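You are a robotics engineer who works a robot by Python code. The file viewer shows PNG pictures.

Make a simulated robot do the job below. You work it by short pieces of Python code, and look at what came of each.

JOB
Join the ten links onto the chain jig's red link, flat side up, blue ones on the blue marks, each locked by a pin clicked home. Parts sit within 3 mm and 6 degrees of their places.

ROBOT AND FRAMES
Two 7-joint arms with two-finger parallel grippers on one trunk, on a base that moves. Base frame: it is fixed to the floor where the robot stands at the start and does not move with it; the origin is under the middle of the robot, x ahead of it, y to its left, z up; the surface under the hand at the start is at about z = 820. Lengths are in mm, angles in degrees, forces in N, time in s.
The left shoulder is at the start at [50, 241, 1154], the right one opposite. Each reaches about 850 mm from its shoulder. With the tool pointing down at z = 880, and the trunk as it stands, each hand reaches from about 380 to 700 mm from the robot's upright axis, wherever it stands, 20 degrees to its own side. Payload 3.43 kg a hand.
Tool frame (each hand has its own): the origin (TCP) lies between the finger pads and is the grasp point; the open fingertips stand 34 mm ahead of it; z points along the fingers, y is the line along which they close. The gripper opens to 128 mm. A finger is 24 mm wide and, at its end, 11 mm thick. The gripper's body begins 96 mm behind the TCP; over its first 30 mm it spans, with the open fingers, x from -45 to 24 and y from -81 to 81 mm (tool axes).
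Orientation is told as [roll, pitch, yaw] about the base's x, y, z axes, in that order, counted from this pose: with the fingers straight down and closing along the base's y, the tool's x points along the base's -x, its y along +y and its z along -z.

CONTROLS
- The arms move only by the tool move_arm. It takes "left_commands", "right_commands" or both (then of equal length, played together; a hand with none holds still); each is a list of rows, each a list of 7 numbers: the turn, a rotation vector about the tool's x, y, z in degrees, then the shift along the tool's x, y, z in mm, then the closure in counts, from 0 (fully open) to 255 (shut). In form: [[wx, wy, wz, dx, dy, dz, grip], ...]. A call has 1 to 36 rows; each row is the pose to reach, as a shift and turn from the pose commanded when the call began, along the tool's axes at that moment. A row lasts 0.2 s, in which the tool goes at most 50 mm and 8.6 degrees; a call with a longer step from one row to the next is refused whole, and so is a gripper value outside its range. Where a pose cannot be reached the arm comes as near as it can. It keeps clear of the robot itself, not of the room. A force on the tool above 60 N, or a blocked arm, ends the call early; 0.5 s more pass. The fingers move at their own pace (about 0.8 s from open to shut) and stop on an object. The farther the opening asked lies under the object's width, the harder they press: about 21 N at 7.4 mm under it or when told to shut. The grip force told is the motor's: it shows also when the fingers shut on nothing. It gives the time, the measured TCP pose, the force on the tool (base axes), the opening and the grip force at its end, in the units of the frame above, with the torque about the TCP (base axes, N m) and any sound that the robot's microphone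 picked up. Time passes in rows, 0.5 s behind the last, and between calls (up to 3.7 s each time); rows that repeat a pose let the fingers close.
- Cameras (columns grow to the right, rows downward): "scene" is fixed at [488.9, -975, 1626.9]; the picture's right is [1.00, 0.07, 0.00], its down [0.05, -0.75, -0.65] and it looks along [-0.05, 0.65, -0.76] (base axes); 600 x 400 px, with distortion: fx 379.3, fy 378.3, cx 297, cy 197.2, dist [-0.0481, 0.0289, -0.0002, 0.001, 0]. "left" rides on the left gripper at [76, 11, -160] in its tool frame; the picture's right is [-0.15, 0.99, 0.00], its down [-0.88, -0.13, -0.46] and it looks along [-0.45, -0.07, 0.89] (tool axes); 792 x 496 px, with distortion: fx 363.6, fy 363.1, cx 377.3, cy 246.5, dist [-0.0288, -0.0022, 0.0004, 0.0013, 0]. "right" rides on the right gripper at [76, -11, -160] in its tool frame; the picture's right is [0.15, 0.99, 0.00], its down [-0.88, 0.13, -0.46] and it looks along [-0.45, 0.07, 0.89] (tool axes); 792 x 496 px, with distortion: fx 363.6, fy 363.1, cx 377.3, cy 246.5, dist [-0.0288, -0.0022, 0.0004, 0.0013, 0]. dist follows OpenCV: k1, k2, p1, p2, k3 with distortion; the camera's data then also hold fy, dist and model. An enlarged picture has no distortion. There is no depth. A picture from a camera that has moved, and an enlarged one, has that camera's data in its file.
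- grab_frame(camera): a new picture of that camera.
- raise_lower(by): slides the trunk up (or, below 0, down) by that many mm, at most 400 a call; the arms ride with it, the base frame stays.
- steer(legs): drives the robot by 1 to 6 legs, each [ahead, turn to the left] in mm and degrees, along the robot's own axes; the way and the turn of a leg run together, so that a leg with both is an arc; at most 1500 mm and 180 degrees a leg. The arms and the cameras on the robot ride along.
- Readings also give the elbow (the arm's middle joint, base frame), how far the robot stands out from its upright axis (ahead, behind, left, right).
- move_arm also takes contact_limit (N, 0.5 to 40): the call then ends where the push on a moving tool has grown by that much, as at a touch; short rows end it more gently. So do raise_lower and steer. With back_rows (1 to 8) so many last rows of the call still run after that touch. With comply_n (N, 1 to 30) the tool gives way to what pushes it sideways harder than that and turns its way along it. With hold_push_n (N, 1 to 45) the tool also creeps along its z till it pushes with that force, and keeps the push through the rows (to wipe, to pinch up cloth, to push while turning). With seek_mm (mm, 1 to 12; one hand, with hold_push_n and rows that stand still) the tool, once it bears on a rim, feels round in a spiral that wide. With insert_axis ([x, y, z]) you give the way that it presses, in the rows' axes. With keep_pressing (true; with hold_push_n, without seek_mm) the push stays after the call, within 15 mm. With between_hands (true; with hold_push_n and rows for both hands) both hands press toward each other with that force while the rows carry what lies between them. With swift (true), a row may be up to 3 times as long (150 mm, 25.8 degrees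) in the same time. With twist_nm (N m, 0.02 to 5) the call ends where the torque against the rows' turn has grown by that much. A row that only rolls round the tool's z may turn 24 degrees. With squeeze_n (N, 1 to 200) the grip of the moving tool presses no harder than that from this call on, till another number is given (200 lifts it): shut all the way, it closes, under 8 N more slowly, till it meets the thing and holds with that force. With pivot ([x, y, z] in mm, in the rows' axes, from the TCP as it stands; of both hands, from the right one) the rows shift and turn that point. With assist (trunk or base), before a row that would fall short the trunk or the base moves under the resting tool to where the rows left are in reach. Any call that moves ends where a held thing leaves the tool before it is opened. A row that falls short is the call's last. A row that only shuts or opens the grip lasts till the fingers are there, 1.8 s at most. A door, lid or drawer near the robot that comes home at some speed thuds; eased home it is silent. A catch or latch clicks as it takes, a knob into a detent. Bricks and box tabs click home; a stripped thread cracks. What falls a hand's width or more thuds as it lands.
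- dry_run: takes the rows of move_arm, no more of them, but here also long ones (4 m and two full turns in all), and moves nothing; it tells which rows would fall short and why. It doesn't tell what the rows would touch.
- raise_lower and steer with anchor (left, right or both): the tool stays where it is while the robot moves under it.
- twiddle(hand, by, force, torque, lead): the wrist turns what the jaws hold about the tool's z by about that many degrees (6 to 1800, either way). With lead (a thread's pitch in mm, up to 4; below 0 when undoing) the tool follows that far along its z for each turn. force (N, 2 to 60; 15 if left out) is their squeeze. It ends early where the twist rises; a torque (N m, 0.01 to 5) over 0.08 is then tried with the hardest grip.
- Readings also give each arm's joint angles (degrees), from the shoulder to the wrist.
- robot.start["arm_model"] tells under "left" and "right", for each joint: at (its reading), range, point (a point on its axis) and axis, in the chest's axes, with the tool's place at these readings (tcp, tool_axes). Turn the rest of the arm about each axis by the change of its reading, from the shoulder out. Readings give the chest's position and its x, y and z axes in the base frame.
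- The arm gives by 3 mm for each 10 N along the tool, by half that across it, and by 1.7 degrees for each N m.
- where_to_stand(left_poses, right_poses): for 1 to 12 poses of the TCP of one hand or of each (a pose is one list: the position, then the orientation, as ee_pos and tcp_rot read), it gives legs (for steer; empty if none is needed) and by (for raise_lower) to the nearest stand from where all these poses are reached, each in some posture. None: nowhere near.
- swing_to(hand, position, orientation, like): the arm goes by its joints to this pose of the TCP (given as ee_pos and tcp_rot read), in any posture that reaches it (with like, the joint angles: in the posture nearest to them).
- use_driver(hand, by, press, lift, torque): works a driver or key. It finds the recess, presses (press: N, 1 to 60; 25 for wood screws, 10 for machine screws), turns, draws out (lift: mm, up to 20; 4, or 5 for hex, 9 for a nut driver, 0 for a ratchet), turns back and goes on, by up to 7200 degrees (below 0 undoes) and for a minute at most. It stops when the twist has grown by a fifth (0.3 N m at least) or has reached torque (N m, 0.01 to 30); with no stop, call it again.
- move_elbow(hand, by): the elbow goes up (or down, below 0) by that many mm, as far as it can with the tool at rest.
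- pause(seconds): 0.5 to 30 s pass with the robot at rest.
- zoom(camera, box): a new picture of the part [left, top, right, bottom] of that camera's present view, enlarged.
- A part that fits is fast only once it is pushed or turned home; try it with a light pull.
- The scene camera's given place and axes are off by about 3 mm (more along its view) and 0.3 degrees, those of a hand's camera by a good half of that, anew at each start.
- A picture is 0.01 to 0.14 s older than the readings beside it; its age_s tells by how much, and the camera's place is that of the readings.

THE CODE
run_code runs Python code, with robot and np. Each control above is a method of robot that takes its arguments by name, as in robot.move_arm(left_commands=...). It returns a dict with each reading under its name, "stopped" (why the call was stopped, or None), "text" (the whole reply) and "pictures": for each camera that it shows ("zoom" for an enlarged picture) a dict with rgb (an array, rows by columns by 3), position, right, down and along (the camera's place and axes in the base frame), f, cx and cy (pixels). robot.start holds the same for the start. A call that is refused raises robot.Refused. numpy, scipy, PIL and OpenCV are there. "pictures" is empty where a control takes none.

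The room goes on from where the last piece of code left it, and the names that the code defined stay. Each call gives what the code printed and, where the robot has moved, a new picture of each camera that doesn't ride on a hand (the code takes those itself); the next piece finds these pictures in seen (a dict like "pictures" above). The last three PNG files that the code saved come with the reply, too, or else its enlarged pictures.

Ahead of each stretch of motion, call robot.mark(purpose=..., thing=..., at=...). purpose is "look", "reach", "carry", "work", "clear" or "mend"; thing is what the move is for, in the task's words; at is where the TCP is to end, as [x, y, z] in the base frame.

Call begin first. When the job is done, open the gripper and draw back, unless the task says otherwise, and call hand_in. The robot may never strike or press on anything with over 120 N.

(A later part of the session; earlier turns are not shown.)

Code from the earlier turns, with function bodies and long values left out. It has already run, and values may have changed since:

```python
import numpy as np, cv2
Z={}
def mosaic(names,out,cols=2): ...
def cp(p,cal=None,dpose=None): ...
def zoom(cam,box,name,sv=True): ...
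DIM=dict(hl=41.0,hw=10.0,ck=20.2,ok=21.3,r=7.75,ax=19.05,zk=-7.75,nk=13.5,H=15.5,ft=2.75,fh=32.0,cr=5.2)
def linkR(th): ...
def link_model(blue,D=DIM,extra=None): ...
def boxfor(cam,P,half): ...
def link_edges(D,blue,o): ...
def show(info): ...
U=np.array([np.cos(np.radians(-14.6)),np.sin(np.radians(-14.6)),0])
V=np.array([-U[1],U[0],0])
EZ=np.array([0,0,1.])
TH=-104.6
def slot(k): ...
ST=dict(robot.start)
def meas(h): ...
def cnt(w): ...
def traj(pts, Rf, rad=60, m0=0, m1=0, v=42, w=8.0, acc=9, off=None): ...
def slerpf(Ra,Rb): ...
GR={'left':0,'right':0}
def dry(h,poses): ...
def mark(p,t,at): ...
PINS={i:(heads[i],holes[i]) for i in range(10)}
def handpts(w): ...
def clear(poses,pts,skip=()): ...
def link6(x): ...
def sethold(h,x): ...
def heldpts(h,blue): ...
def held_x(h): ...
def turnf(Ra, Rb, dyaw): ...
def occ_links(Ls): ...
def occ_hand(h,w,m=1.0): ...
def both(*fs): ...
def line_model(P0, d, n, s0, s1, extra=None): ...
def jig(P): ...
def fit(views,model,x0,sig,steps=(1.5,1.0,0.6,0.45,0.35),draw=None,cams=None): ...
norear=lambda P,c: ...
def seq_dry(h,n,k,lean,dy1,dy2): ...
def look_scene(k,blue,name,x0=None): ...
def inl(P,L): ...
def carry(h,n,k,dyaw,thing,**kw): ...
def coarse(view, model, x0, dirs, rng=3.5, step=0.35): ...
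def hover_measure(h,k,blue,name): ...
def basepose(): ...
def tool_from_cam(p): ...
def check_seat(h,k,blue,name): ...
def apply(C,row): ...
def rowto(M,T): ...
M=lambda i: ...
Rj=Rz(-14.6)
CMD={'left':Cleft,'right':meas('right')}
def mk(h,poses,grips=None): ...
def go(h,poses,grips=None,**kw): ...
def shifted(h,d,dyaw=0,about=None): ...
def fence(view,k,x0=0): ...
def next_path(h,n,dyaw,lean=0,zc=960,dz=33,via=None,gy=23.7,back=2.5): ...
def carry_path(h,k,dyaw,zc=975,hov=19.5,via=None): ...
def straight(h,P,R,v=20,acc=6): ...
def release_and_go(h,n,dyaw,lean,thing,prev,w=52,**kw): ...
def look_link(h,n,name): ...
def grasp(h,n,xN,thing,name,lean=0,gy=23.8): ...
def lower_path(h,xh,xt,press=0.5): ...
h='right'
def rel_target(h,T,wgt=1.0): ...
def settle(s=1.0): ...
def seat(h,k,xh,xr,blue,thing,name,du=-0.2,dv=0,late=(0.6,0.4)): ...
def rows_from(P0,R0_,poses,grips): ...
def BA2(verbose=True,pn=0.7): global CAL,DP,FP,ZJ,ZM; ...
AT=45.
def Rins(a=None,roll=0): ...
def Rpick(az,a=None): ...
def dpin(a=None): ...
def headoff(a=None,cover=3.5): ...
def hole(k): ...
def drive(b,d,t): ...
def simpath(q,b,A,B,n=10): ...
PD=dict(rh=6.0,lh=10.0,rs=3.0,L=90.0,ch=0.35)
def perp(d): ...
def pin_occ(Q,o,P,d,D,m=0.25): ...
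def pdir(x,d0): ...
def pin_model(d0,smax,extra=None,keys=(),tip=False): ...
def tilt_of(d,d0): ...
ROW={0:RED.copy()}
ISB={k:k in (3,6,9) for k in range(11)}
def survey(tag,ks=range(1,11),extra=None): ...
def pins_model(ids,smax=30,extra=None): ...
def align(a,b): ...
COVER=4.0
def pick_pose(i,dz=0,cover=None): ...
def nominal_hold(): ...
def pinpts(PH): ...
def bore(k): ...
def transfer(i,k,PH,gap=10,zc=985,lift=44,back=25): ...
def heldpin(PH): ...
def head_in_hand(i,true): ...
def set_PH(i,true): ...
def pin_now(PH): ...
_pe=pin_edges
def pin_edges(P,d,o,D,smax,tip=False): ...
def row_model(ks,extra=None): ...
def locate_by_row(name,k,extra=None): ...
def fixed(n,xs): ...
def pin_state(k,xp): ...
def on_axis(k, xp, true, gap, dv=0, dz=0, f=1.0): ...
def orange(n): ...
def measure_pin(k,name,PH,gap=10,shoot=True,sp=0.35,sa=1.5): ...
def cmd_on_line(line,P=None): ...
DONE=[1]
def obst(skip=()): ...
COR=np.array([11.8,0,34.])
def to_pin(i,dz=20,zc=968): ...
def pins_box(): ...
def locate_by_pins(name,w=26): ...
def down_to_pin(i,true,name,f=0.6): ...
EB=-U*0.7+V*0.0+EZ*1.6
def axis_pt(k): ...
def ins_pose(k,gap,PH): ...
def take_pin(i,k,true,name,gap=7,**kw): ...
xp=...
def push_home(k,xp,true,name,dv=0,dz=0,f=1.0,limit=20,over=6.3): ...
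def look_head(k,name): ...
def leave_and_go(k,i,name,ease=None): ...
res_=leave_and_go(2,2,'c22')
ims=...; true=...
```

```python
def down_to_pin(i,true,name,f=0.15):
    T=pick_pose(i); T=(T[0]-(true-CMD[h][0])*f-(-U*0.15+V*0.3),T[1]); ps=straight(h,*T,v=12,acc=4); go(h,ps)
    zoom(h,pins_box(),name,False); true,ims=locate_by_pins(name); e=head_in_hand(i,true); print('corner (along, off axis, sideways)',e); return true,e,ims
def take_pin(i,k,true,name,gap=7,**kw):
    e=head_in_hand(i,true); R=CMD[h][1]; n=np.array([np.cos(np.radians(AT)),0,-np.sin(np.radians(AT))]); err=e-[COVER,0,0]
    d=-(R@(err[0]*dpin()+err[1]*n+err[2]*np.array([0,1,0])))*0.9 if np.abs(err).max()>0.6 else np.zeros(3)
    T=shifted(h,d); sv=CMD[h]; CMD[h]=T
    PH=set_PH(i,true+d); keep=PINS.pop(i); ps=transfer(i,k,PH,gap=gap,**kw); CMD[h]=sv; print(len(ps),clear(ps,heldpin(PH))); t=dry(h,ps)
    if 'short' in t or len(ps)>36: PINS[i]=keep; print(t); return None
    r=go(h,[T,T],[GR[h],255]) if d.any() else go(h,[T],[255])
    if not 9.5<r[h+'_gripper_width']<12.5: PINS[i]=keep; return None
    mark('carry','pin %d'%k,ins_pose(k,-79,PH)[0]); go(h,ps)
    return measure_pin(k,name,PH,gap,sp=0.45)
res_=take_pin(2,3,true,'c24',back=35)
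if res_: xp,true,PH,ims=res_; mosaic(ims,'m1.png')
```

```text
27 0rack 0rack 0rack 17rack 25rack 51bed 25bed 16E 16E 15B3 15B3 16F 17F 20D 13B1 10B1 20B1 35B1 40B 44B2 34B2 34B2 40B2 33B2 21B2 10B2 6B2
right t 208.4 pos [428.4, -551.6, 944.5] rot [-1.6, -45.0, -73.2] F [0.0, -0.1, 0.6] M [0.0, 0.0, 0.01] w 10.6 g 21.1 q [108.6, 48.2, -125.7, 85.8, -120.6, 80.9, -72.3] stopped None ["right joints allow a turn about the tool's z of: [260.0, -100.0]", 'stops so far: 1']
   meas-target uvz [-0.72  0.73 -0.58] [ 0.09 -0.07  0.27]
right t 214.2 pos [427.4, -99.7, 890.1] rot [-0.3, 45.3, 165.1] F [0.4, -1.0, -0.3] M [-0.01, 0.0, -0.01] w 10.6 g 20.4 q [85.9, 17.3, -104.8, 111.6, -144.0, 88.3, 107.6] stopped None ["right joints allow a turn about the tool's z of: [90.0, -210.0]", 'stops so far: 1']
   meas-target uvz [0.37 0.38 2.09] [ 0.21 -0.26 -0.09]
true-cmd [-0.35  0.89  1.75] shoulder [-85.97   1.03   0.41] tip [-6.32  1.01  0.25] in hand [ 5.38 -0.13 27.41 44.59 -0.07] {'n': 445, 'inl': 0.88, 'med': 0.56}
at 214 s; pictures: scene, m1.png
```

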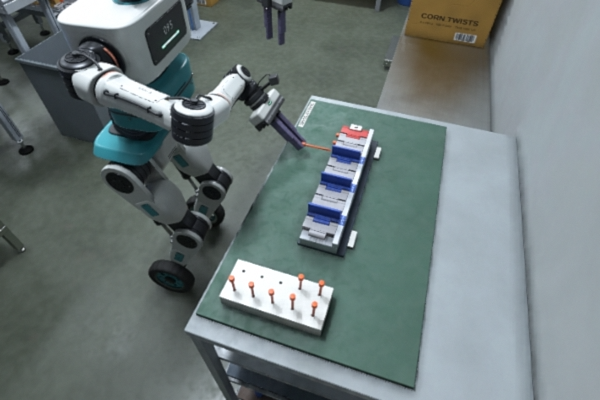

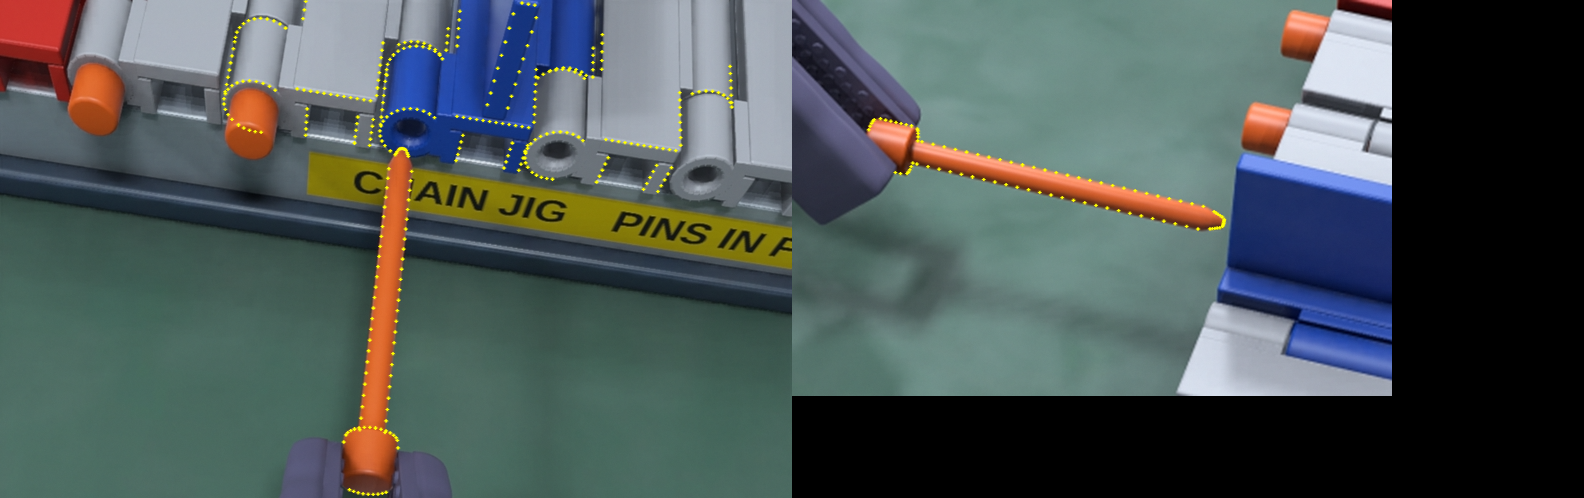

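```python
def link_model_n(k,extra=None):
    # whole link k (6 dof) with its near end face
    cache={}
    def m(x,c,full):
        R=link6(x); o=R.T@(c['position']-x[:3])
        if full:
            P,T=link_edges(DIM,ISB[k],o)
            if o[0]>45:
                ex=[];et=[]
                for y in (10.2,6.3,-6.3):
                    z=np.linspace(-14,-5.5,5); ex.append(np.stack([z*0+41.15,z*0+y,z],1)); et.append(np.tile([0,0,1.],(5,1)))
                P=np.concatenate([P]+ex); T=np.concatenate([T]+et)
            cache[id(c)]=(P,T); W=P@R.T+x[:3]
            nb=[(x,ISB[k])]+[(ROW[j],ISB[j]) for j in (k-1,k+1,k+2) if 0<=j<=10]; vis=~occ_links(nb)(W,c)
            for j in DONE:
                if abs(j-k)<=1: vis&=~pin_occ(W,c['position'],bore(j)-U*11.2,U,dict(PD,L=12,rh=6.6),0)
            if extra: vis&=~extra(W,c)
        else: P,T=cache[id(c)]; vis=None
        return P@R.T+x[:3],T@R.T,vis
    return m
ca=fixed('c24a',meas(h)[0]-true); ims=[]
for k in (1,2,3,4):
    xa,ia=fit(['c24a'],link_model_n(k),list(ROW[k])+[0,0],(.3,1,.02,.3,.02,.02),steps=(1,.7,.45,.3),cams=[ca])
    xb,ib=fit(['c24a','r2_%d'%k],link_model_n(k),list(ROW[k])+[0,0],(1,1,.6,.4,1,.5),steps=(1,.7,.45,.3),cams=[ca,cp('r2_%d'%k)],draw=True)
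    print(k,'hand',jig(xa)+[0,38.1*k,0],'both',jig(xb)+[0,38.1*k,0],(xb[3:]-[TH,0,0]).round(2),show(ib))
    if k in (1,2): ims+=ib['ims']
mosaic(ims,'m1.png')
```

```text
1 hand [0.25 0.04 0.  ] both [ 0.8   0.25 -0.2 ] [ 0.01 -0.54  0.16] {'n': 187, 'inl': 0.92, 'med': 0.29}
2 hand [0.56 0.02 0.  ] both [0.59 0.   0.12] [-0.05  0.05  0.27] {'n': 169, 'inl': 0.89, 'med': 0.37}
3 hand [ 0.08 -0.52  0.  ] both [ 0.17 -0.5  -0.1 ] [ 0.43  0.07 -0.02] {'n': 239, 'inl': 0.93, 'med': 0.52}
4 hand [0.43 0.01 0.  ] both [0.42 0.02 0.14] [ 0.01 -0.2   0.31] {'n': 215, 'inl': 0.94, 'med': 0.28}
at 214 s; pictures: m1.png
```

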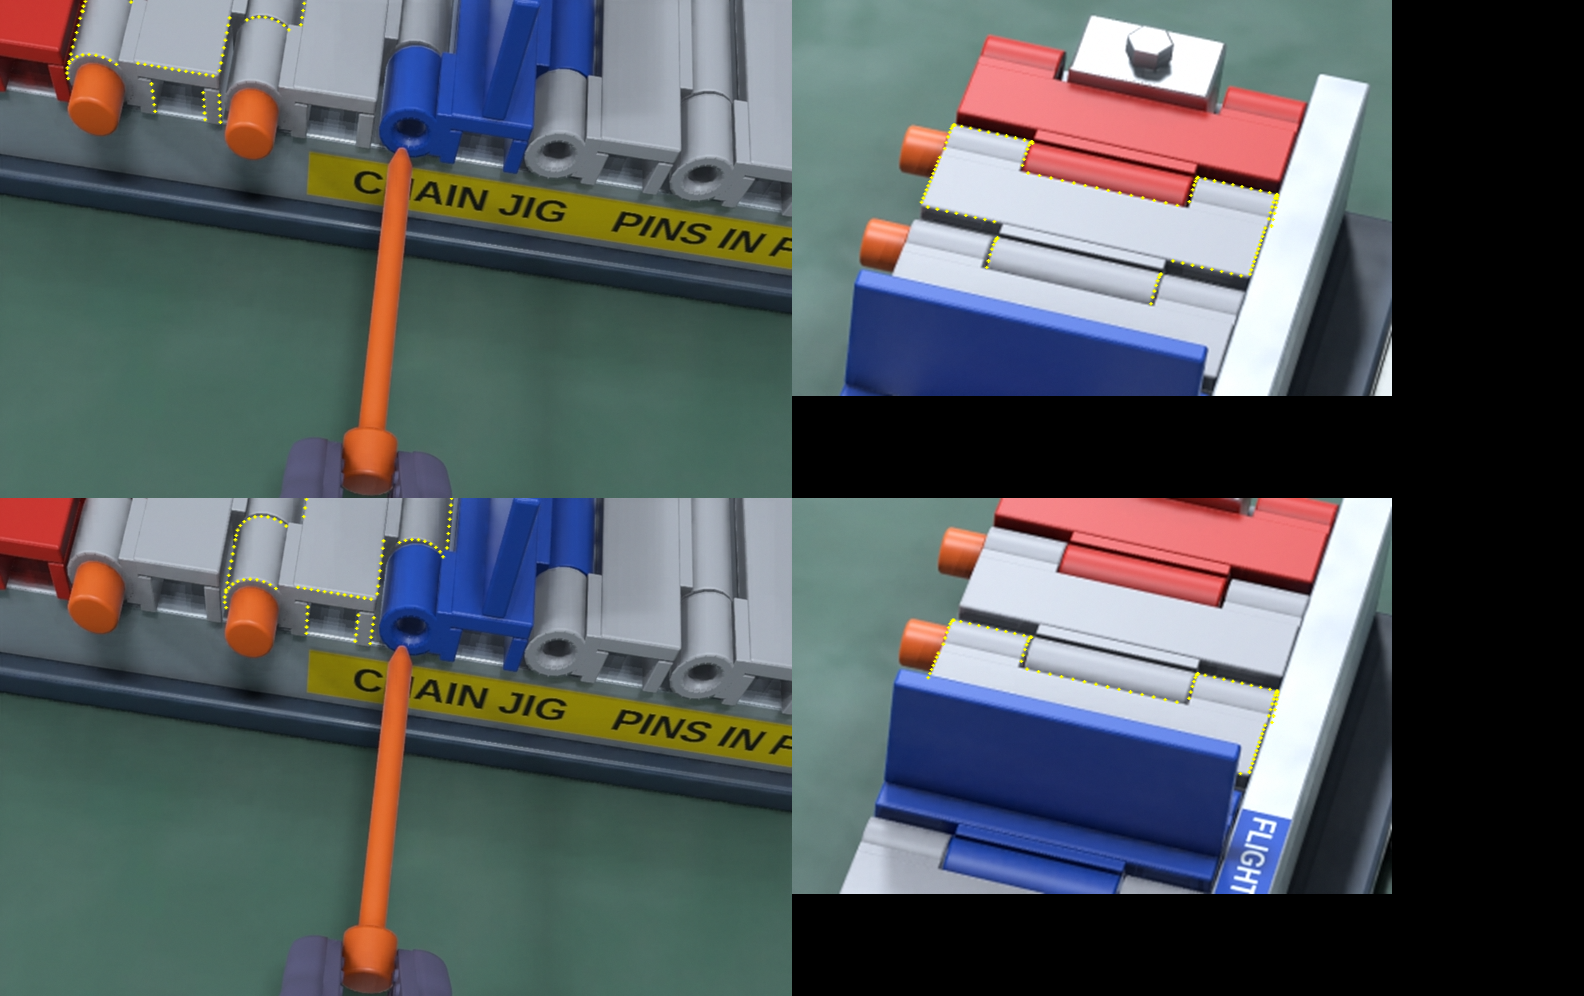

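```python
r,ims=push_home(3,xp,true,'c25',f=0.9,dv=-0.15); mosaic(ims,'m1.png')
```

```text
right t 219.4 pos [510.4, -121.8, 889.5] rot [-0.2, 44.7, 165.2] F [-8.7, 0.7, 1.2] M [0.01, 0.15, -0.09] w 10.6 g 20.4 q [87.0, 16.9, -103.9, 94.7, -140.4, 75.4, 96.2] stopped None ["right joints allow a turn about the tool's z of: [100.0, -290.0]", 'heard: snap', 'stops so far: 1']
   meas-target uvz [-6.33  0.98  2.36] [ 0.14  0.43 -0.07]
F uvz [-8.6 -1.5  1.2]
at 219 s; pictures: scene, m1.png
```

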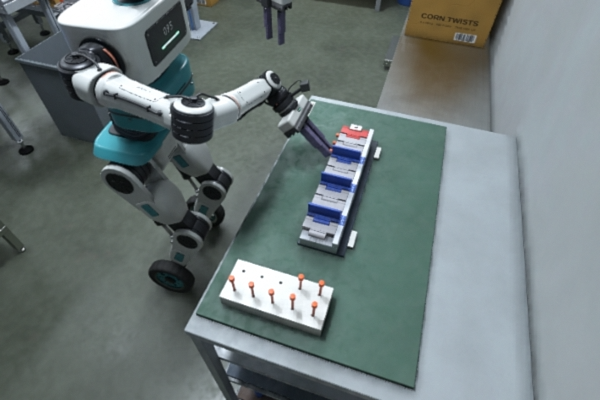

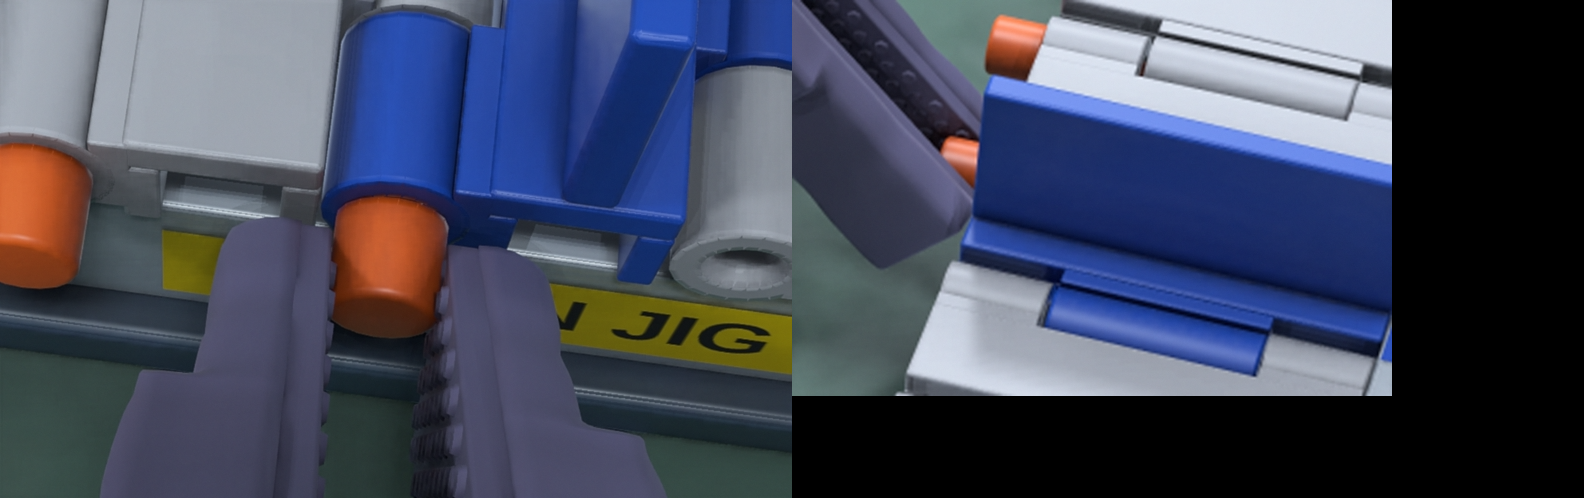

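```python
def head_gap(k,view,extra=None,cam=None,x0=None):
    c=cp(view) if cam is None else cam; m=link_model_n(k,extra); L=np.array(list(ROW[k])+[0,0]) if x0 is None else x0
    if c['cam']!='scene': L=coarse(view,m,L,(c['right'],c['down']),3.2,0.4)
    L,il=fit([view],m,L,(.6,.6,.3 if c['cam']!='scene' else .02,.3,.3,.1),steps=(.7,.5,.35,.3),cams=[c],draw=True)
    R=link6(L); B=L[:3]+R@[41.15,-19.05,-7.6]; d=-R[:,0]; lo=occ_links([(L,ISB[k])]+[(ROW[j],ISB[j]) for j in (k+1,k+2) if j<=10])
    def pm(x,cc,full):
        p=B-d*(11.05+x[0])+V*x[1]+EZ*x[2]; P,T=_pe(p,d,cc['position'],PD,20); sel=np.r_[0:7,7:14,66:80]; P=P[sel];T=T[sel]
        return P,T,(~(lo(P,cc)|(extra(P,cc) if extra else False)) if full else None)
    o=orange(view); c2=dict(c,tag='o'); x,ip=fit([o],pm,[0,0,0],[1,.4,.1],steps=(1.5,1,.6,.4),cams=[c2],draw=il['ims'])
    print('pin',k,view,'gap',x.round(2),show(il),show(ip)); return x[0],ip['ims']
ims=[]
for k,v in [(1,'r2_1'),(2,'r2_2')]: ims+=head_gap(k,v)[1]
DONE.append(3)
for k,v in [(2,'c21a'),(3,'c25a')]: ims+=head_gap(k,v)[1]
for k,v in [(2,'c21b'),(3,'c25b')]: ims+=head_gap(k,v,extra=None)[1]
mosaic(ims,'m1.png')
```

```text
pin 1 r2_1 gap [-0.93 -0.39 -0.03] {'n': 85, 'inl': 0.86, 'med': 0.46} {'n': 26, 'inl': 1.0, 'med': 0.46}
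pin 2 r2_2 gap [ 0.05 -0.04 -0.  ] {'n': 84, 'inl': 0.93, 'med': 0.46} {'n': 27, 'inl': 1.0, 'med': 0.45}
pin 2 c21a gap [ 0.    0.45 -0.01] {'n': 65, 'inl': 0.92, 'med': 0.61} {'n': 24, 'inl': 0.62, 'med': 0.46}
pin 3 c25a gap [ 0.68  0.47 -0.01] {'n': 89, 'inl': 0.89, 'med': 0.45} {'n': 22, 'inl': 0.82, 'med': 0.34}
pin 2 c21b gap [0.41 0.58 0.04] {'n': 63, 'inl': 0.94, 'med': 0.54} {'n': 12, 'inl': 0.83, 'med': 0.52}
pin 3 c25b gap [0.1  0.38 0.03] {'n': 79, 'inl': 0.81, 'med': 0.64} {'n': 10, 'inl': 1.0, 'med': 0.36}
at 219 s; pictures: m1.png
```

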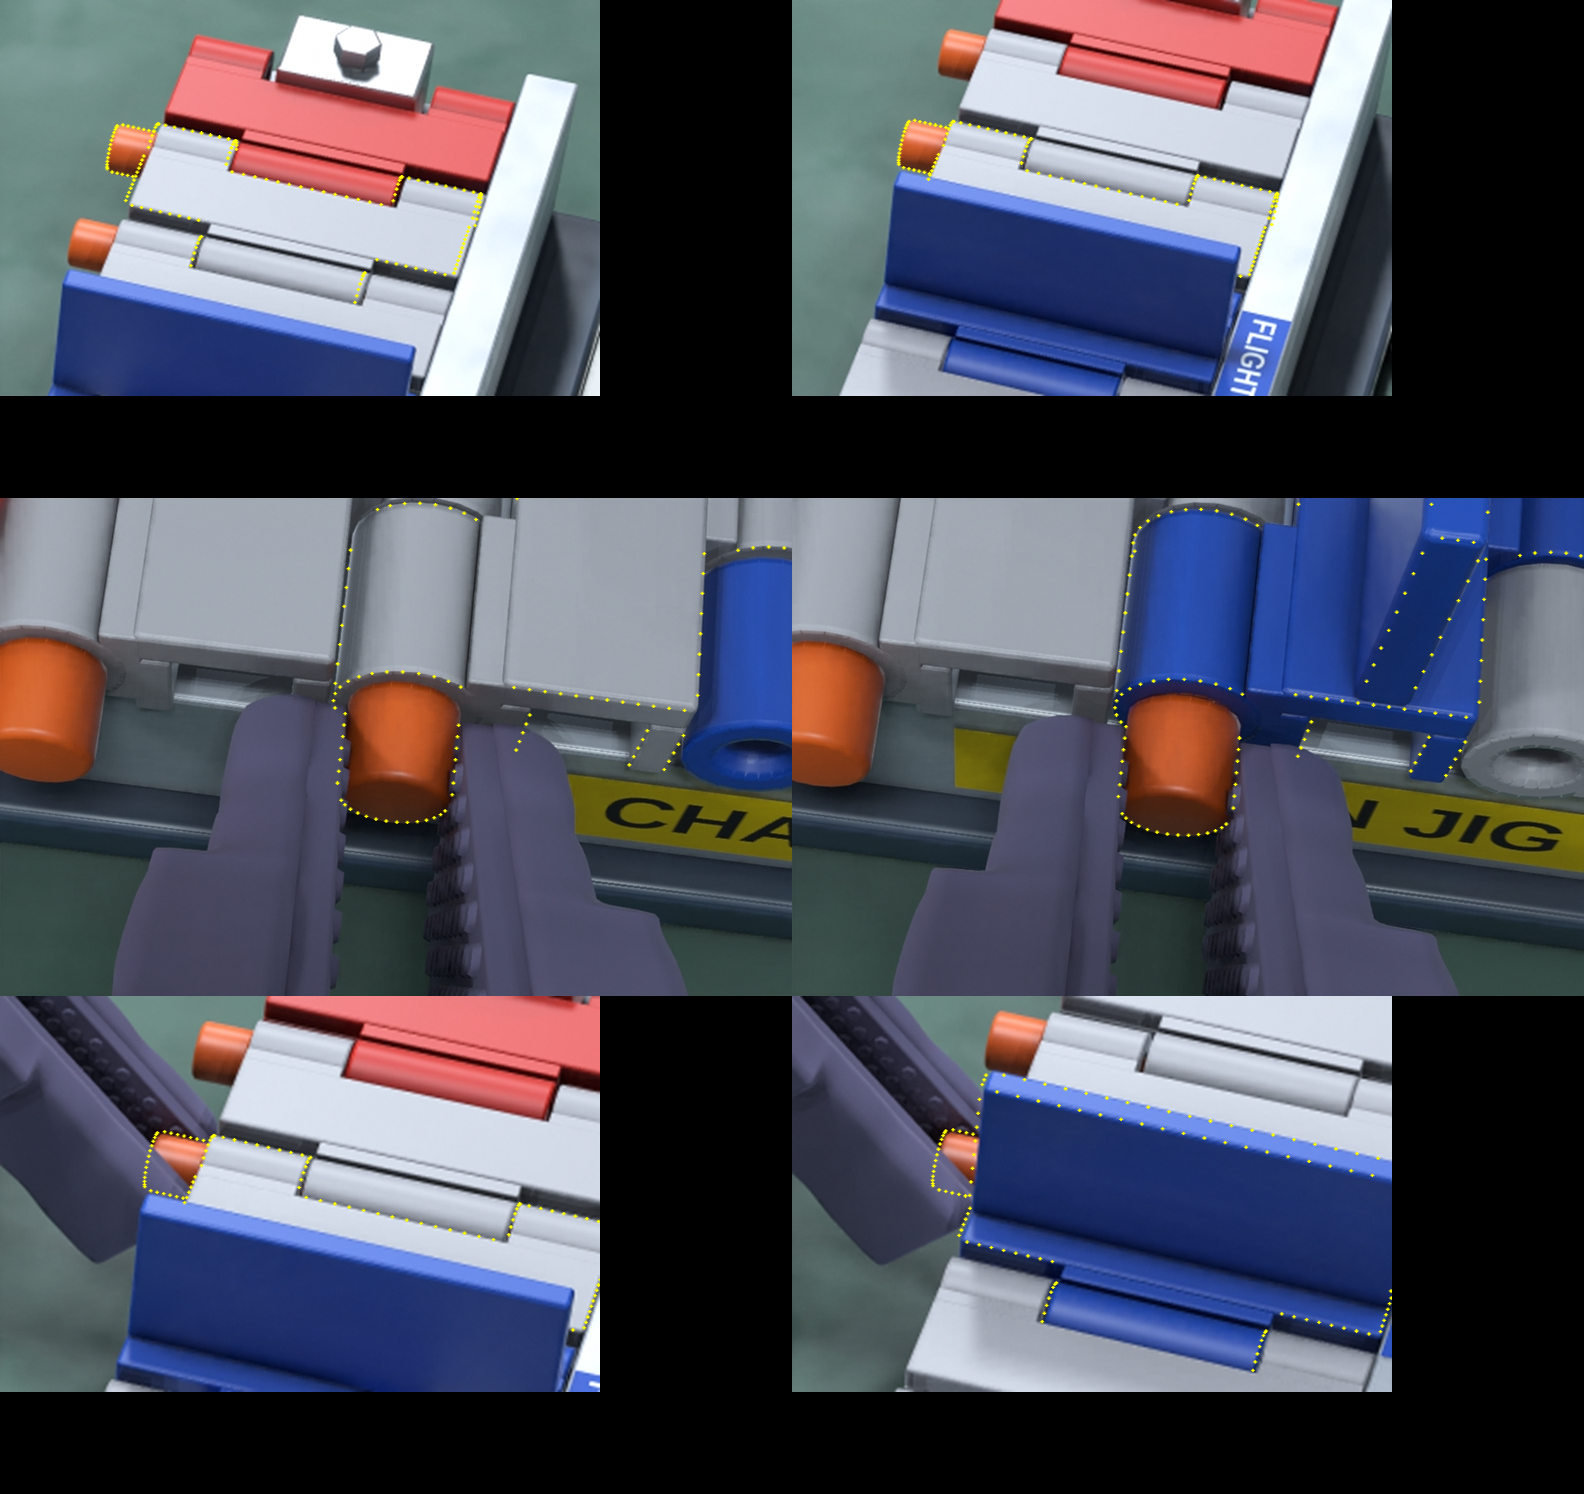

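```python
ps=[shifted(h,U*s-V*0.2*s/2.6) for s in (1.3,2.6)]
mark('work','pin 3',meas(h)[0]+U*0.6); r=go(h,ps,contact_limit=12); print('F uvz',(Rj.T@np.array(r[h+'_wrist_force'])).round(1))
if r['stopped']: cmd_on_line(ps[-1])
look_head(3,'c26'); g,ims=head_gap(3,'c26a'); mosaic(ims,'m1.png',1)
```

```text
right t 220.1 pos [510.9, -121.6, 889.4] rot [-0.2, 44.7, 165.2] F [-15.0, 1.2, 4.6] M [-0.02, 0.15, -0.14] w 10.6 g 21.1 q [86.9, 16.7, -103.9, 94.3, -140.4, 75.4, 96.1] stopped None ["right joints allow a turn about the tool's z of: [100.0, -290.0]", 'stops so far: 1']
   meas-target uvz [-8.5   1.5   2.26] [ 0.14  0.43 -0.07]
F uvz [-14.8  -2.6   4.6]
pin 3 c26a gap [ 0.38  0.63 -0.01] {'n': 88, 'inl': 0.88, 'med': 0.45} {'n': 22, 'inl': 0.86, 'med': 0.5}
at 220 s; pictures: scene, m1.png
```

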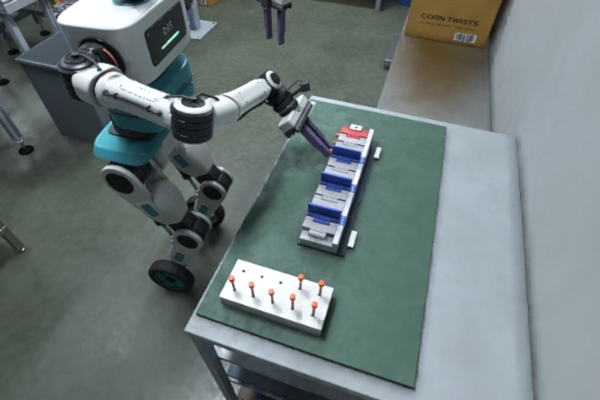

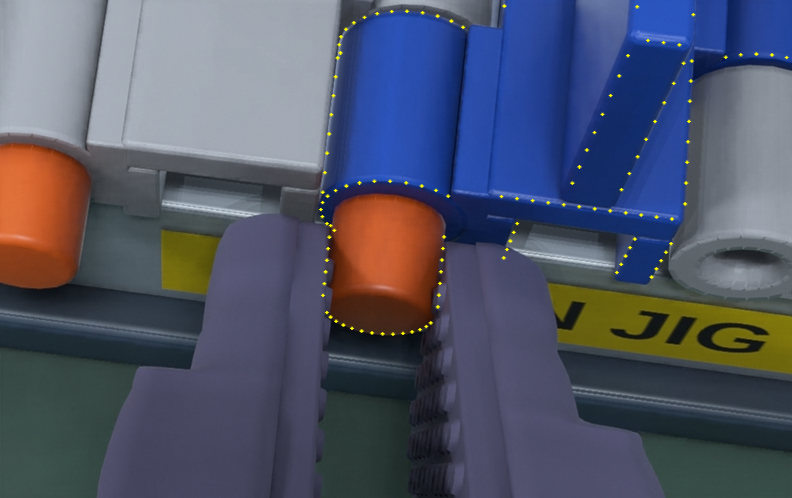

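```python
def clear_num(poses,pts,skip=()):
    return np.array([float(''.join(ch for ch in s[:2] if ch.isdigit())) for s in clear(poses,pts,skip).split()])
def transfer(i,k,PH,gap=10,lift=44):
    P0,Ra=CMD[h]; p,d=PH; H0=P0+Ra@p; dw=Ra@d; Pt,Rt=ins_pose(k,gap,PH); H1=Pt+Rt@p; best=None
    for zc,zb,back in [(985,930,25),(995,945,40),(1010,965,45),(1025,985,50),(1035,1005,55)]:
        a=H0-dw*(zc-H0[2]); b=H1-U*back; b[2]=zb; c=H1-U*min(back*0.8,30)
        ps=traj([H0,a,b,c,H1],slerpf(Ra,Rt),rad=[(zc-H0[2]-lift+6,60),(110,50),(40,14)],m0=lift,m1=22,off=p,acc=7)
        cl=clear_num(ps,heldpin(PH)); m=cl[4:-3].min()
        if best is None or m>best[0]: best=(m,ps)
        if m>=19: break
    return best[1]
def to_pin(i,dz=20):
    P0,Ra=CMD[h]; Pt,Rt=pick_pose(i,dz); C0=P0+Ra@COR; C1=Pt+Rt@COR; best=None
    for zc,up in [(965,55),(975,70),(990,85)]:
        a=C0-U*up*0.8+EZ*up; b=C1.copy(); b[2]=zc
        ps=traj([C0,a,b,C1],slerpf(Ra,Rt),rad=[(55,70),(70,zc-C1[2]-10)],m0=20,m1=14,off=COR,acc=7.5); m=clear_num(ps,handpts(26))[3:-3].min()
        if best is None or m>best[0]: best=(m,ps)
        if m>=22: break
    return best[1]
def push_home(k,xp,true,name,dv=0,dz=0,f=0.9,limit=22,over=7.5):
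    g0=-pin_state(k,xp)[1][0]; seat_g=-79.65-(0.5-jig(ROW[k])[0]); end=seat_g-over
    gs=[(g0-(g0-1)*a,b) for a,b in ((.15,.4),(.5,.85),(1,1))]+[(g,1) for g in [-2,-6,-10.5,-15.5,-20,-24,-28.5,-33.5,-38.5,-43.5,-48.5,-53.5,-58,-62,-66,-70,-74,-78,-81.5]]+[(end+3.2,1),(end+1.2,1),(end,1)]
    ps=[on_axis(k,xp,true,g,dv=dv,dz=dz-0.15*np.clip((-g-62)/12,0,1),f=f*b) for g,b in gs]
    mark('work','pin %d'%k,ps[-1][0]-U*over); r=go(h,ps,contact_limit=limit); print('F uvz',(Rj.T@np.array(r[h+'_wrist_force'])).round(1))
    if r['stopped']: cmd_on_line(ps[-1])
    ims=look_head(k,name)
    if 'snap' in r['text']:
        DONE.append(k); head_gap(k,name+'a')
    return r,ims
def survey(tag,ks=range(1,11),extra=None):
    ims=[]
    for k in ks:
        nm='%s_%d'%(tag,k); zoom('scene',boxfor('scene',slot(k)[:3]+[0,0,5]-U*6,50),nm,False)
        ex=[occ_links([(ROW[j],ISB[j]) for j in (k-1,k+1,k+2) if 0<=j<=10])]+([extra] if extra else [])
        m=link_model(ISB[k],extra=both(*ex)); x0=slot(k); x0[:3]+=U*0.25; x0=coarse(nm,m,x0,(U,V),1.5,0.25)
        x,info=fit([nm],m,x0,(1,1,.02,.5),steps=(.55,.45,.35),draw=True); ims+=info['ims']
        if info['n']>60 and info['inl']>0.7: ROW[k]=x
        print(k,jig(x)+[0,38.1*k,0],(x[3]-TH).round(2),show(info))
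    return ims
res_=leave_and_go(3,6,'c27',ease=7.0)
if res_:
    true,ims=res_; i2=survey('r3',[2,3,4,5,6]); true,e,ims=down_to_pin(6,true,'c28'); mosaic(ims+i2[1:4],'m1.png')
```

```text
25 2B2 7head3 21B2 33B2 38B2 42B1 32B1 31B1 29B1 33B1 44B3 38B3 34B3 29B3 29B3 41B3 60B3 71E 81E 71pin6 52pin6 37pin6 27pin6 15pin6 11pin6
right t 221.2 pos [510.7, -124.5, 890.7] rot [-0.4, 45.0, 165.2] F [-1.3, -0.3, -0.1] M [0.0, -0.01, -0.04] w 25.8 g 0.0 q [86.9, 17.3, -103.8, 95.2, -140.9, 75.4, 96.3] stopped None ["right joints allow a turn about the tool's z of: [100.0, -300.0]", 'stops so far: 1']
   meas-target uvz [-0.96 -1.36  3.26] [0.28 0.13 0.07]
right t 226.7 pos [472.3, -564.8, 965.2] rot [-1.8, -44.7, -73.5] F [0.4, 0.1, -0.9] M [0.0, -0.02, 0.03] w 25.8 g 0.1 q [105.8, 41.7, -122.6, 71.3, -117.1, 78.4, -80.0] stopped None ["right joints allow a turn about the tool's z of: [260.0, -90.0]", 'stops so far: 1']
   meas-target uvz [-0.07 -1.7  -0.07] [ 0.04  0.19 -0.17]
hand true-meas [-0.42  1.33  0.08] true-cmd [-0.49 -0.37  0.01] {'n': 277, 'inl': 0.96, 'med': 0.41}
2 [ 0.53 -0.97  0.  ] 0.18 {'n': 83, 'inl': 0.95, 'med': 0.43}
3 [ 0.96 -1.04  0.  ] 0.21 {'n': 134, 'inl': 0.95, 'med': 0.49}
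4 [ 0.43 -0.42  0.  ] 0.09 {'n': 126, 'inl': 0.94, 'med': 0.43}
5 [0.31 0.15 0.  ] 0.06 {'n': 92, 'inl': 0.95, 'med': 0.32}
6 [1.02 0.54 0.  ] 0.18 {'n': 133, 'inl': 0.92, 'med': 0.56}
right t 228.1 pos [472.6, -565.3, 945.6] rot [-1.7, -44.7, -73.5] F [0.1, 0.5, 0.8] M [0.0, -0.03, -0.01] w 25.8 g 0.0 q [103.7, 41.4, -123.0, 71.1, -118.0, 77.1, -78.2] stopped None ["right joints allow a turn about the tool's z of: [260.0, -90.0]", 'stops so far: 1']
   meas-target uvz [ 0.5  -1.72  0.33] [ 0.07  0.13 -0.1 ]
hand true-meas [-1.5   2.35  0.1 ] true-cmd [-1.01  0.64  0.43] {'n': 217, 'inl': 0.97, 'med': 0.37}
corner (along, off axis, sideways) [ 3.62  0.8  -0.56]
at 228 s; pictures: scene, m1.png
```

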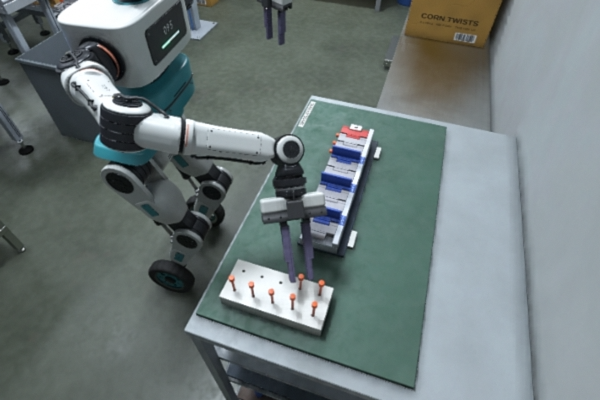

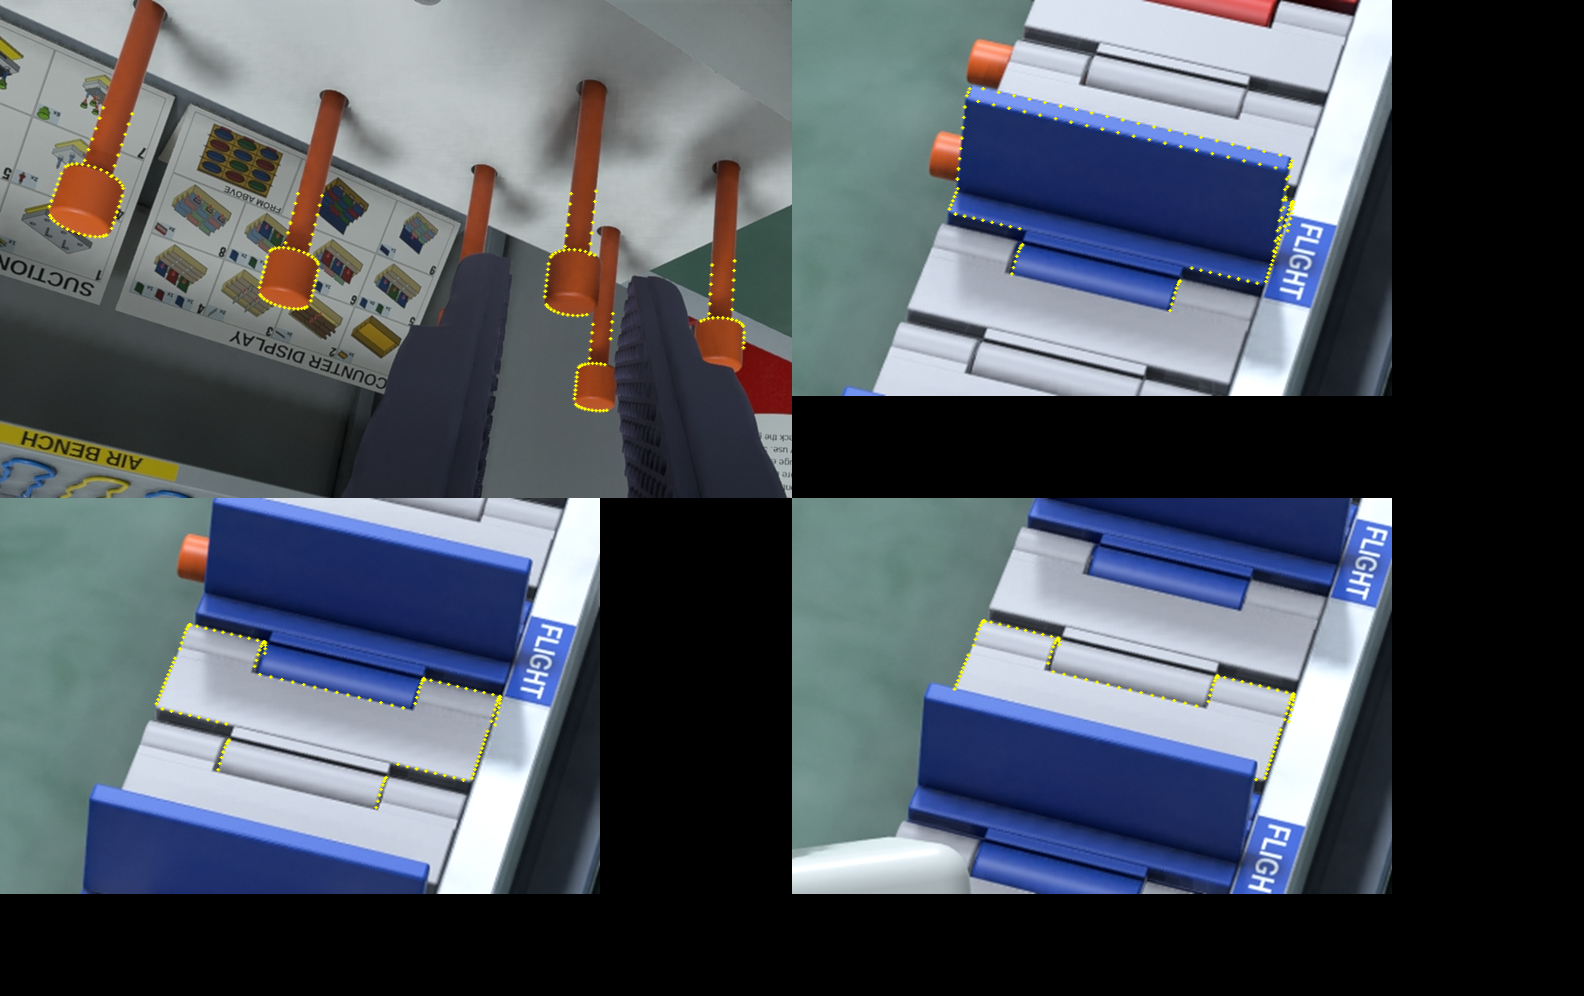

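```python
res_=take_pin(6,4,true,'c29')
if res_: xp,true,PH,ims=res_; mosaic(ims,'m1.png')
```

```text
27 0rack 0rack 0rack 22rack 42pin7 68rack 61E 47E 41B3 21B3 19B3 35B3 56B3 48B1 41B1 42B1 49B1 62B1 76B1 78B2 68B2 52B2 44B2 34mat 22A 10A 6A
right t 229.0 pos [472.9, -566.2, 946.8] rot [-1.8, -44.7, -73.5] F [-0.7, -0.1, 0.5] M [0.03, 0.02, -0.01] w 10.5 g 21.0 q [103.6, 41.3, -122.9, 70.5, -117.9, 76.9, -78.6] stopped None ["right joints allow a turn about the tool's z of: [260.0, -90.0]", 'stops so far: 1']
   meas-target uvz [ 0.22 -2.14  1.88] [ 0.04  0.19 -0.17]
right t 234.9 pos [416.9, -139.3, 889.2] rot [-0.1, 45.3, 165.4] F [-0.6, -0.7, -0.2] M [0.02, 0.03, 0.05] w 10.4 g 21.1 q [90.2, 23.9, -109.7, 117.6, -143.8, 84.7, 109.5] stopped None ["right joints allow a turn about the tool's z of: [90.0, -310.0]", 'stops so far: 1']
   meas-target uvz [-0.17 -1.65  1.22] [ 0.07 -0.17  0.07]
true-cmd [-1.58 -0.43  1.65] shoulder [-86.72  -0.36   0.73] tip [-7.08 -0.51  1.8 ] in hand [ 5.94 -0.05 27.58 45.47  0.18] {'n': 426, 'inl': 0.82, 'med': 0.65}
at 235 s; pictures: scene, m1.png
```

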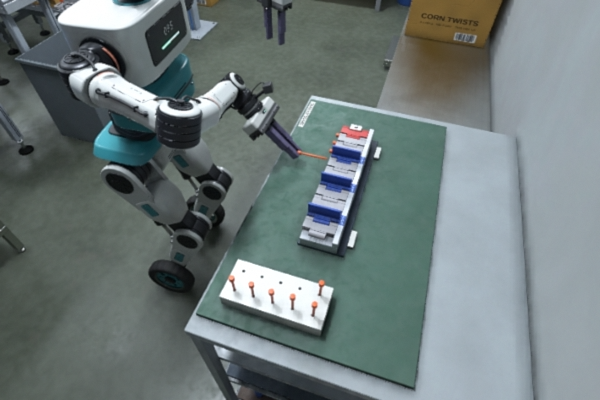

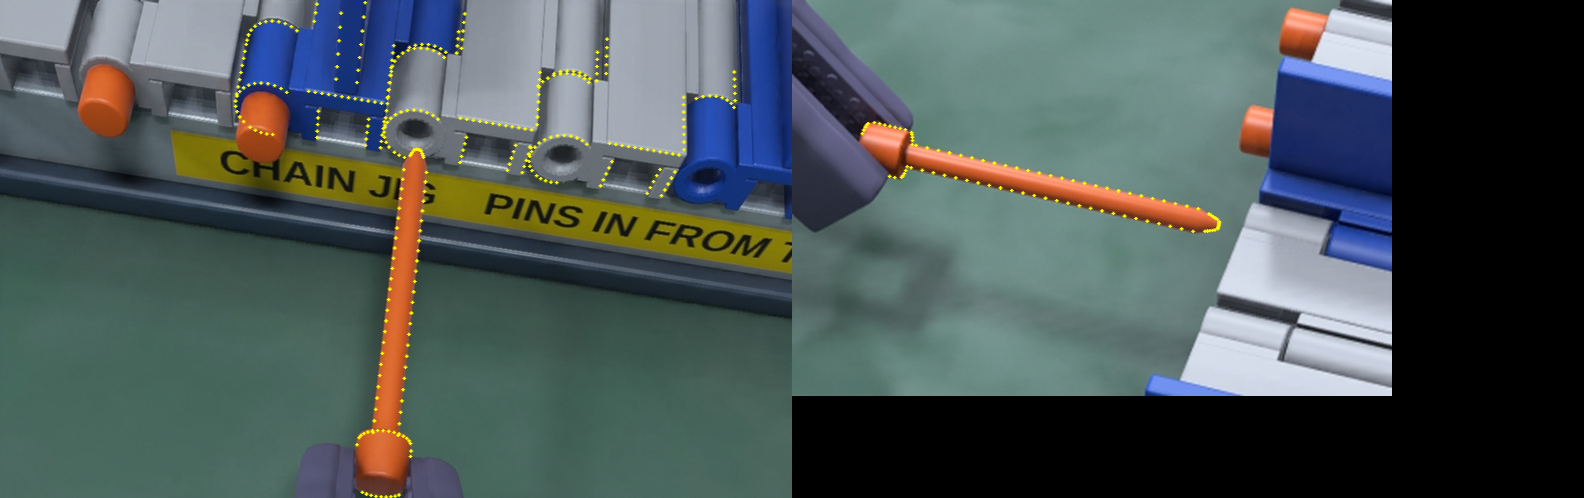

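```python
COVER=4.3
r,ims=push_home(4,xp,true,'c30',dv=-0.1,over=7.0); mosaic(ims,'m1.png')
```

```text
right t 240.0 pos [502.0, -157.8, 889.2] rot [-0.6, 44.1, 165.3] F [-12.9, 2.6, 1.6] M [0.01, 0.11, -0.07] w 10.5 g 20.6 q [89.9, 23.2, -107.9, 99.6, -139.5, 71.5, 97.1] stopped None ["right joints allow a turn about the tool's z of: [100.0, -290.0]", 'heard: snap', 'stops so far: 1']
   meas-target uvz [-7.13  1.73  1.59] [0.43 0.34 0.22]
F uvz [-13.1  -0.7   1.6]
pin 4 c30a gap [ 0.11  0.4  -0.01] {'n': 59, 'inl': 0.95, 'med': 0.67} {'n': 25, 'inl': 0.92, 'med': 0.33}
at 240 s; pictures: scene, m1.png
```

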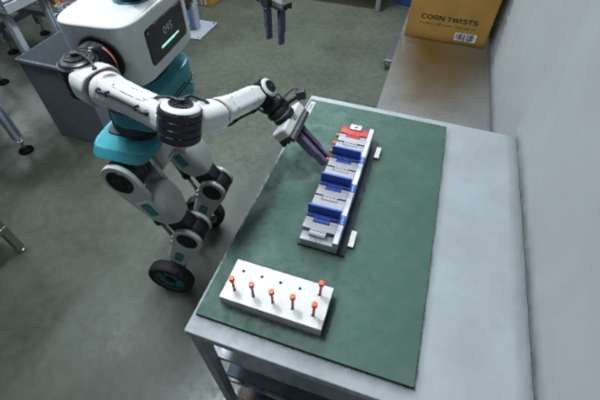

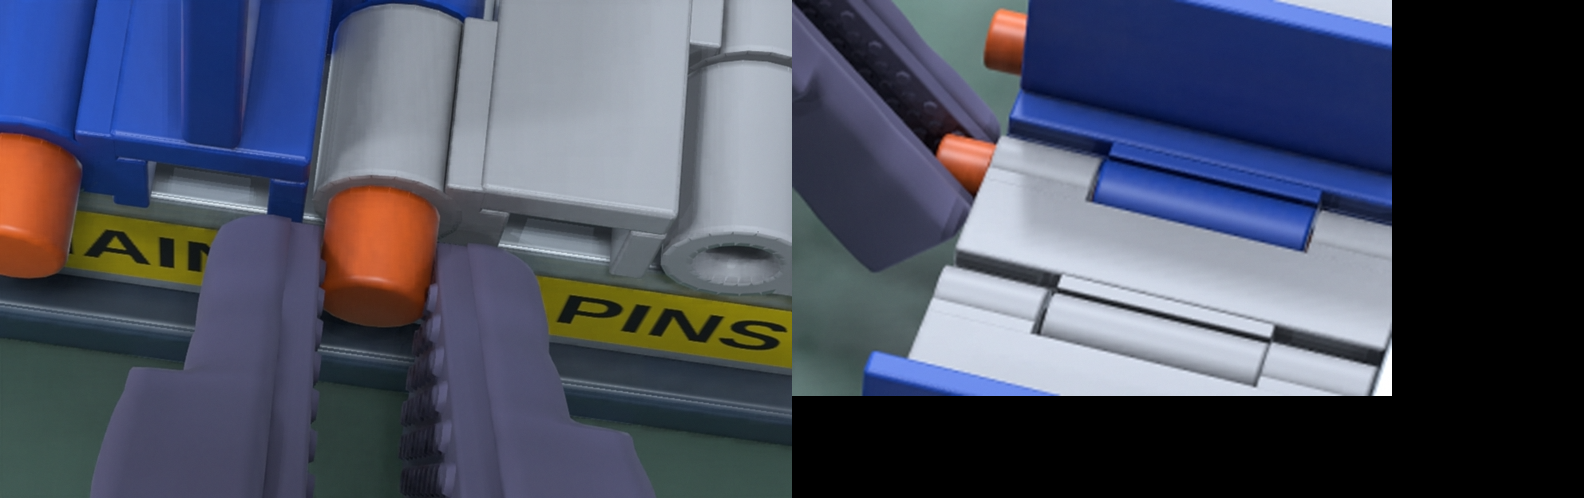

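```python
def leave_and_go(k,i,name,ease=None,ev=0.2):
    DONE.append(k) if k not in DONE else None
    F=-(np.array(ST[h+'_wrist_force'])@U); ease=0.47*F if ease is None else ease
    vv=(CMD[h][0]+CMD[h][1]@(PH[0]+5.5*PH[1])-hole(k))@V+ev; dv=float(np.clip(-vv,-1.2,1.2)); print('unloaded v would be',round(vv,2))
    T1=shifted(h,-U*ease*0.6+V*dv*0.5); T=shifted(h,-U*ease+EZ*0.2+V*dv); sv=CMD[h]
    if i is None: return go(h,[T1,T,T,T],[255,255,255,cnt(26)])
    CMD[h]=T; ps=to_pin(i); CMD[h]=sv
    print(len(ps),clear(ps,handpts(26))); t=dry(h,ps)
    if 'short' in t or len(ps)>36: print(t); return None
    mark('clear','pin %d'%k,CMD[h][0]+np.array(-U*30+EZ*30)); go(h,[T1,T,T,T],[255,255,255,cnt(26)])
    mark('reach','pin %d'%(k+1),pick_pose(i)[0]); go(h,ps)
    zoom(h,pins_box(),name,False); return locate_by_pins(name)
def down_to_pin(i,true,name,f=0.25):
    T=pick_pose(i); T=(T[0]-(true-CMD[h][0])*f-(-U*0.35+V*0.45+EZ*0.2),T[1]); ps=straight(h,*T,v=12,acc=4); go(h,ps)
    zoom(h,pins_box(),name,False); true,ims=locate_by_pins(name); e=head_in_hand(i,true); print('corner (along, off axis, sideways)',e); return true,e,ims
res_=leave_and_go(4,7,'c31')
if res_:
    true,ims=res_; i2=survey('r4',[3,4,5,6]); true,e,ims=down_to_pin(7,true,'c32'); mosaic(ims+i2[1:4],'m1.png')
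```

```text
unloaded v would be -0.45
25 2B2 8head4 21B2 33B2 38B1 28B1 26B1 22B1 27B1 37B3 32B3 24B3 22B3 23B3 34B3 51B3 63E 70E 81fence 70pin7 53pin7 37pin7 26pin7 15pin7 11pin7
right t 241.2 pos [502.2, -158.2, 889.3] rot [-0.3, 44.6, 165.4] F [0.2, -0.2, 0.5] M [0.0, 0.01, 0.0] w 25.5 g 0.1 q [90.8, 22.8, -108.7, 99.8, -139.5, 71.8, 98.0] stopped None ["right joints allow a turn about the tool's z of: [100.0, -300.0]", 'stops so far: 1']
   meas-target uvz [-0.66  0.94  1.49] [ 0.21 -0.16  0.11]
right t 246.7 pos [515.5, -575.1, 965.8] rot [-1.4, -44.6, -73.8] F [-0.6, -0.5, -0.1] M [0.0, 0.02, -0.04] w 25.5 g 0.1 q [103.0, 32.2, -126.1, 53.1, -109.6, 72.1, -87.3] stopped None ["right joints allow a turn about the tool's z of: [270.0, -80.0]", 'stops so far: 1']
   meas-target uvz [-0.74 -0.61  0.79] [ 0.1  -0.07 -0.19]
hand true-meas [-0.05  0.8  -0.34] true-cmd [-0.79  0.2   0.44] {'n': 192, 'inl': 0.93, 'med': 0.48}
3 [ 1.01 -0.61  0.  ] 0.13 {'n': 134, 'inl': 0.94, 'med': 0.49}
4 [ 0.78 -0.69  0.  ] 0.05 {'n': 124, 'inl': 0.95, 'med': 0.48}
5 [0.32 0.11 0.  ] 0.01 {'n': 85, 'inl': 0.94, 'med': 0.33}
6 [1.12 0.61 0.  ] 0.08 {'n': 105, 'inl': 0.88, 'med': 0.53}
right t 247.9 pos [514.5, -575.5, 945.4] rot [-1.4, -44.6, -73.8] F [-0.1, -0.7, 0.0] M [0.0, -0.02, 0.0] w 25.5 g 0.1 q [100.9, 31.9, -126.3, 52.5, -110.2, 70.6, -85.9] stopped None ["right joints allow a turn about the tool's z of: [270.0, -80.0]", 'stops so far: 1']
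   meas-target uvz [-1.76 -0.66  0.7 ] [ 0.1  -0.07 -0.19]
hand true-meas [ 1.01  1.09 -0.54] true-cmd [-0.75  0.43  0.15] {'n': 163, 'inl': 0.89, 'med': 0.52}
corner (along, off axis, sideways) [ 4.48  0.07 -0.2 ]
at 248 s; pictures: scene, m1.png
```

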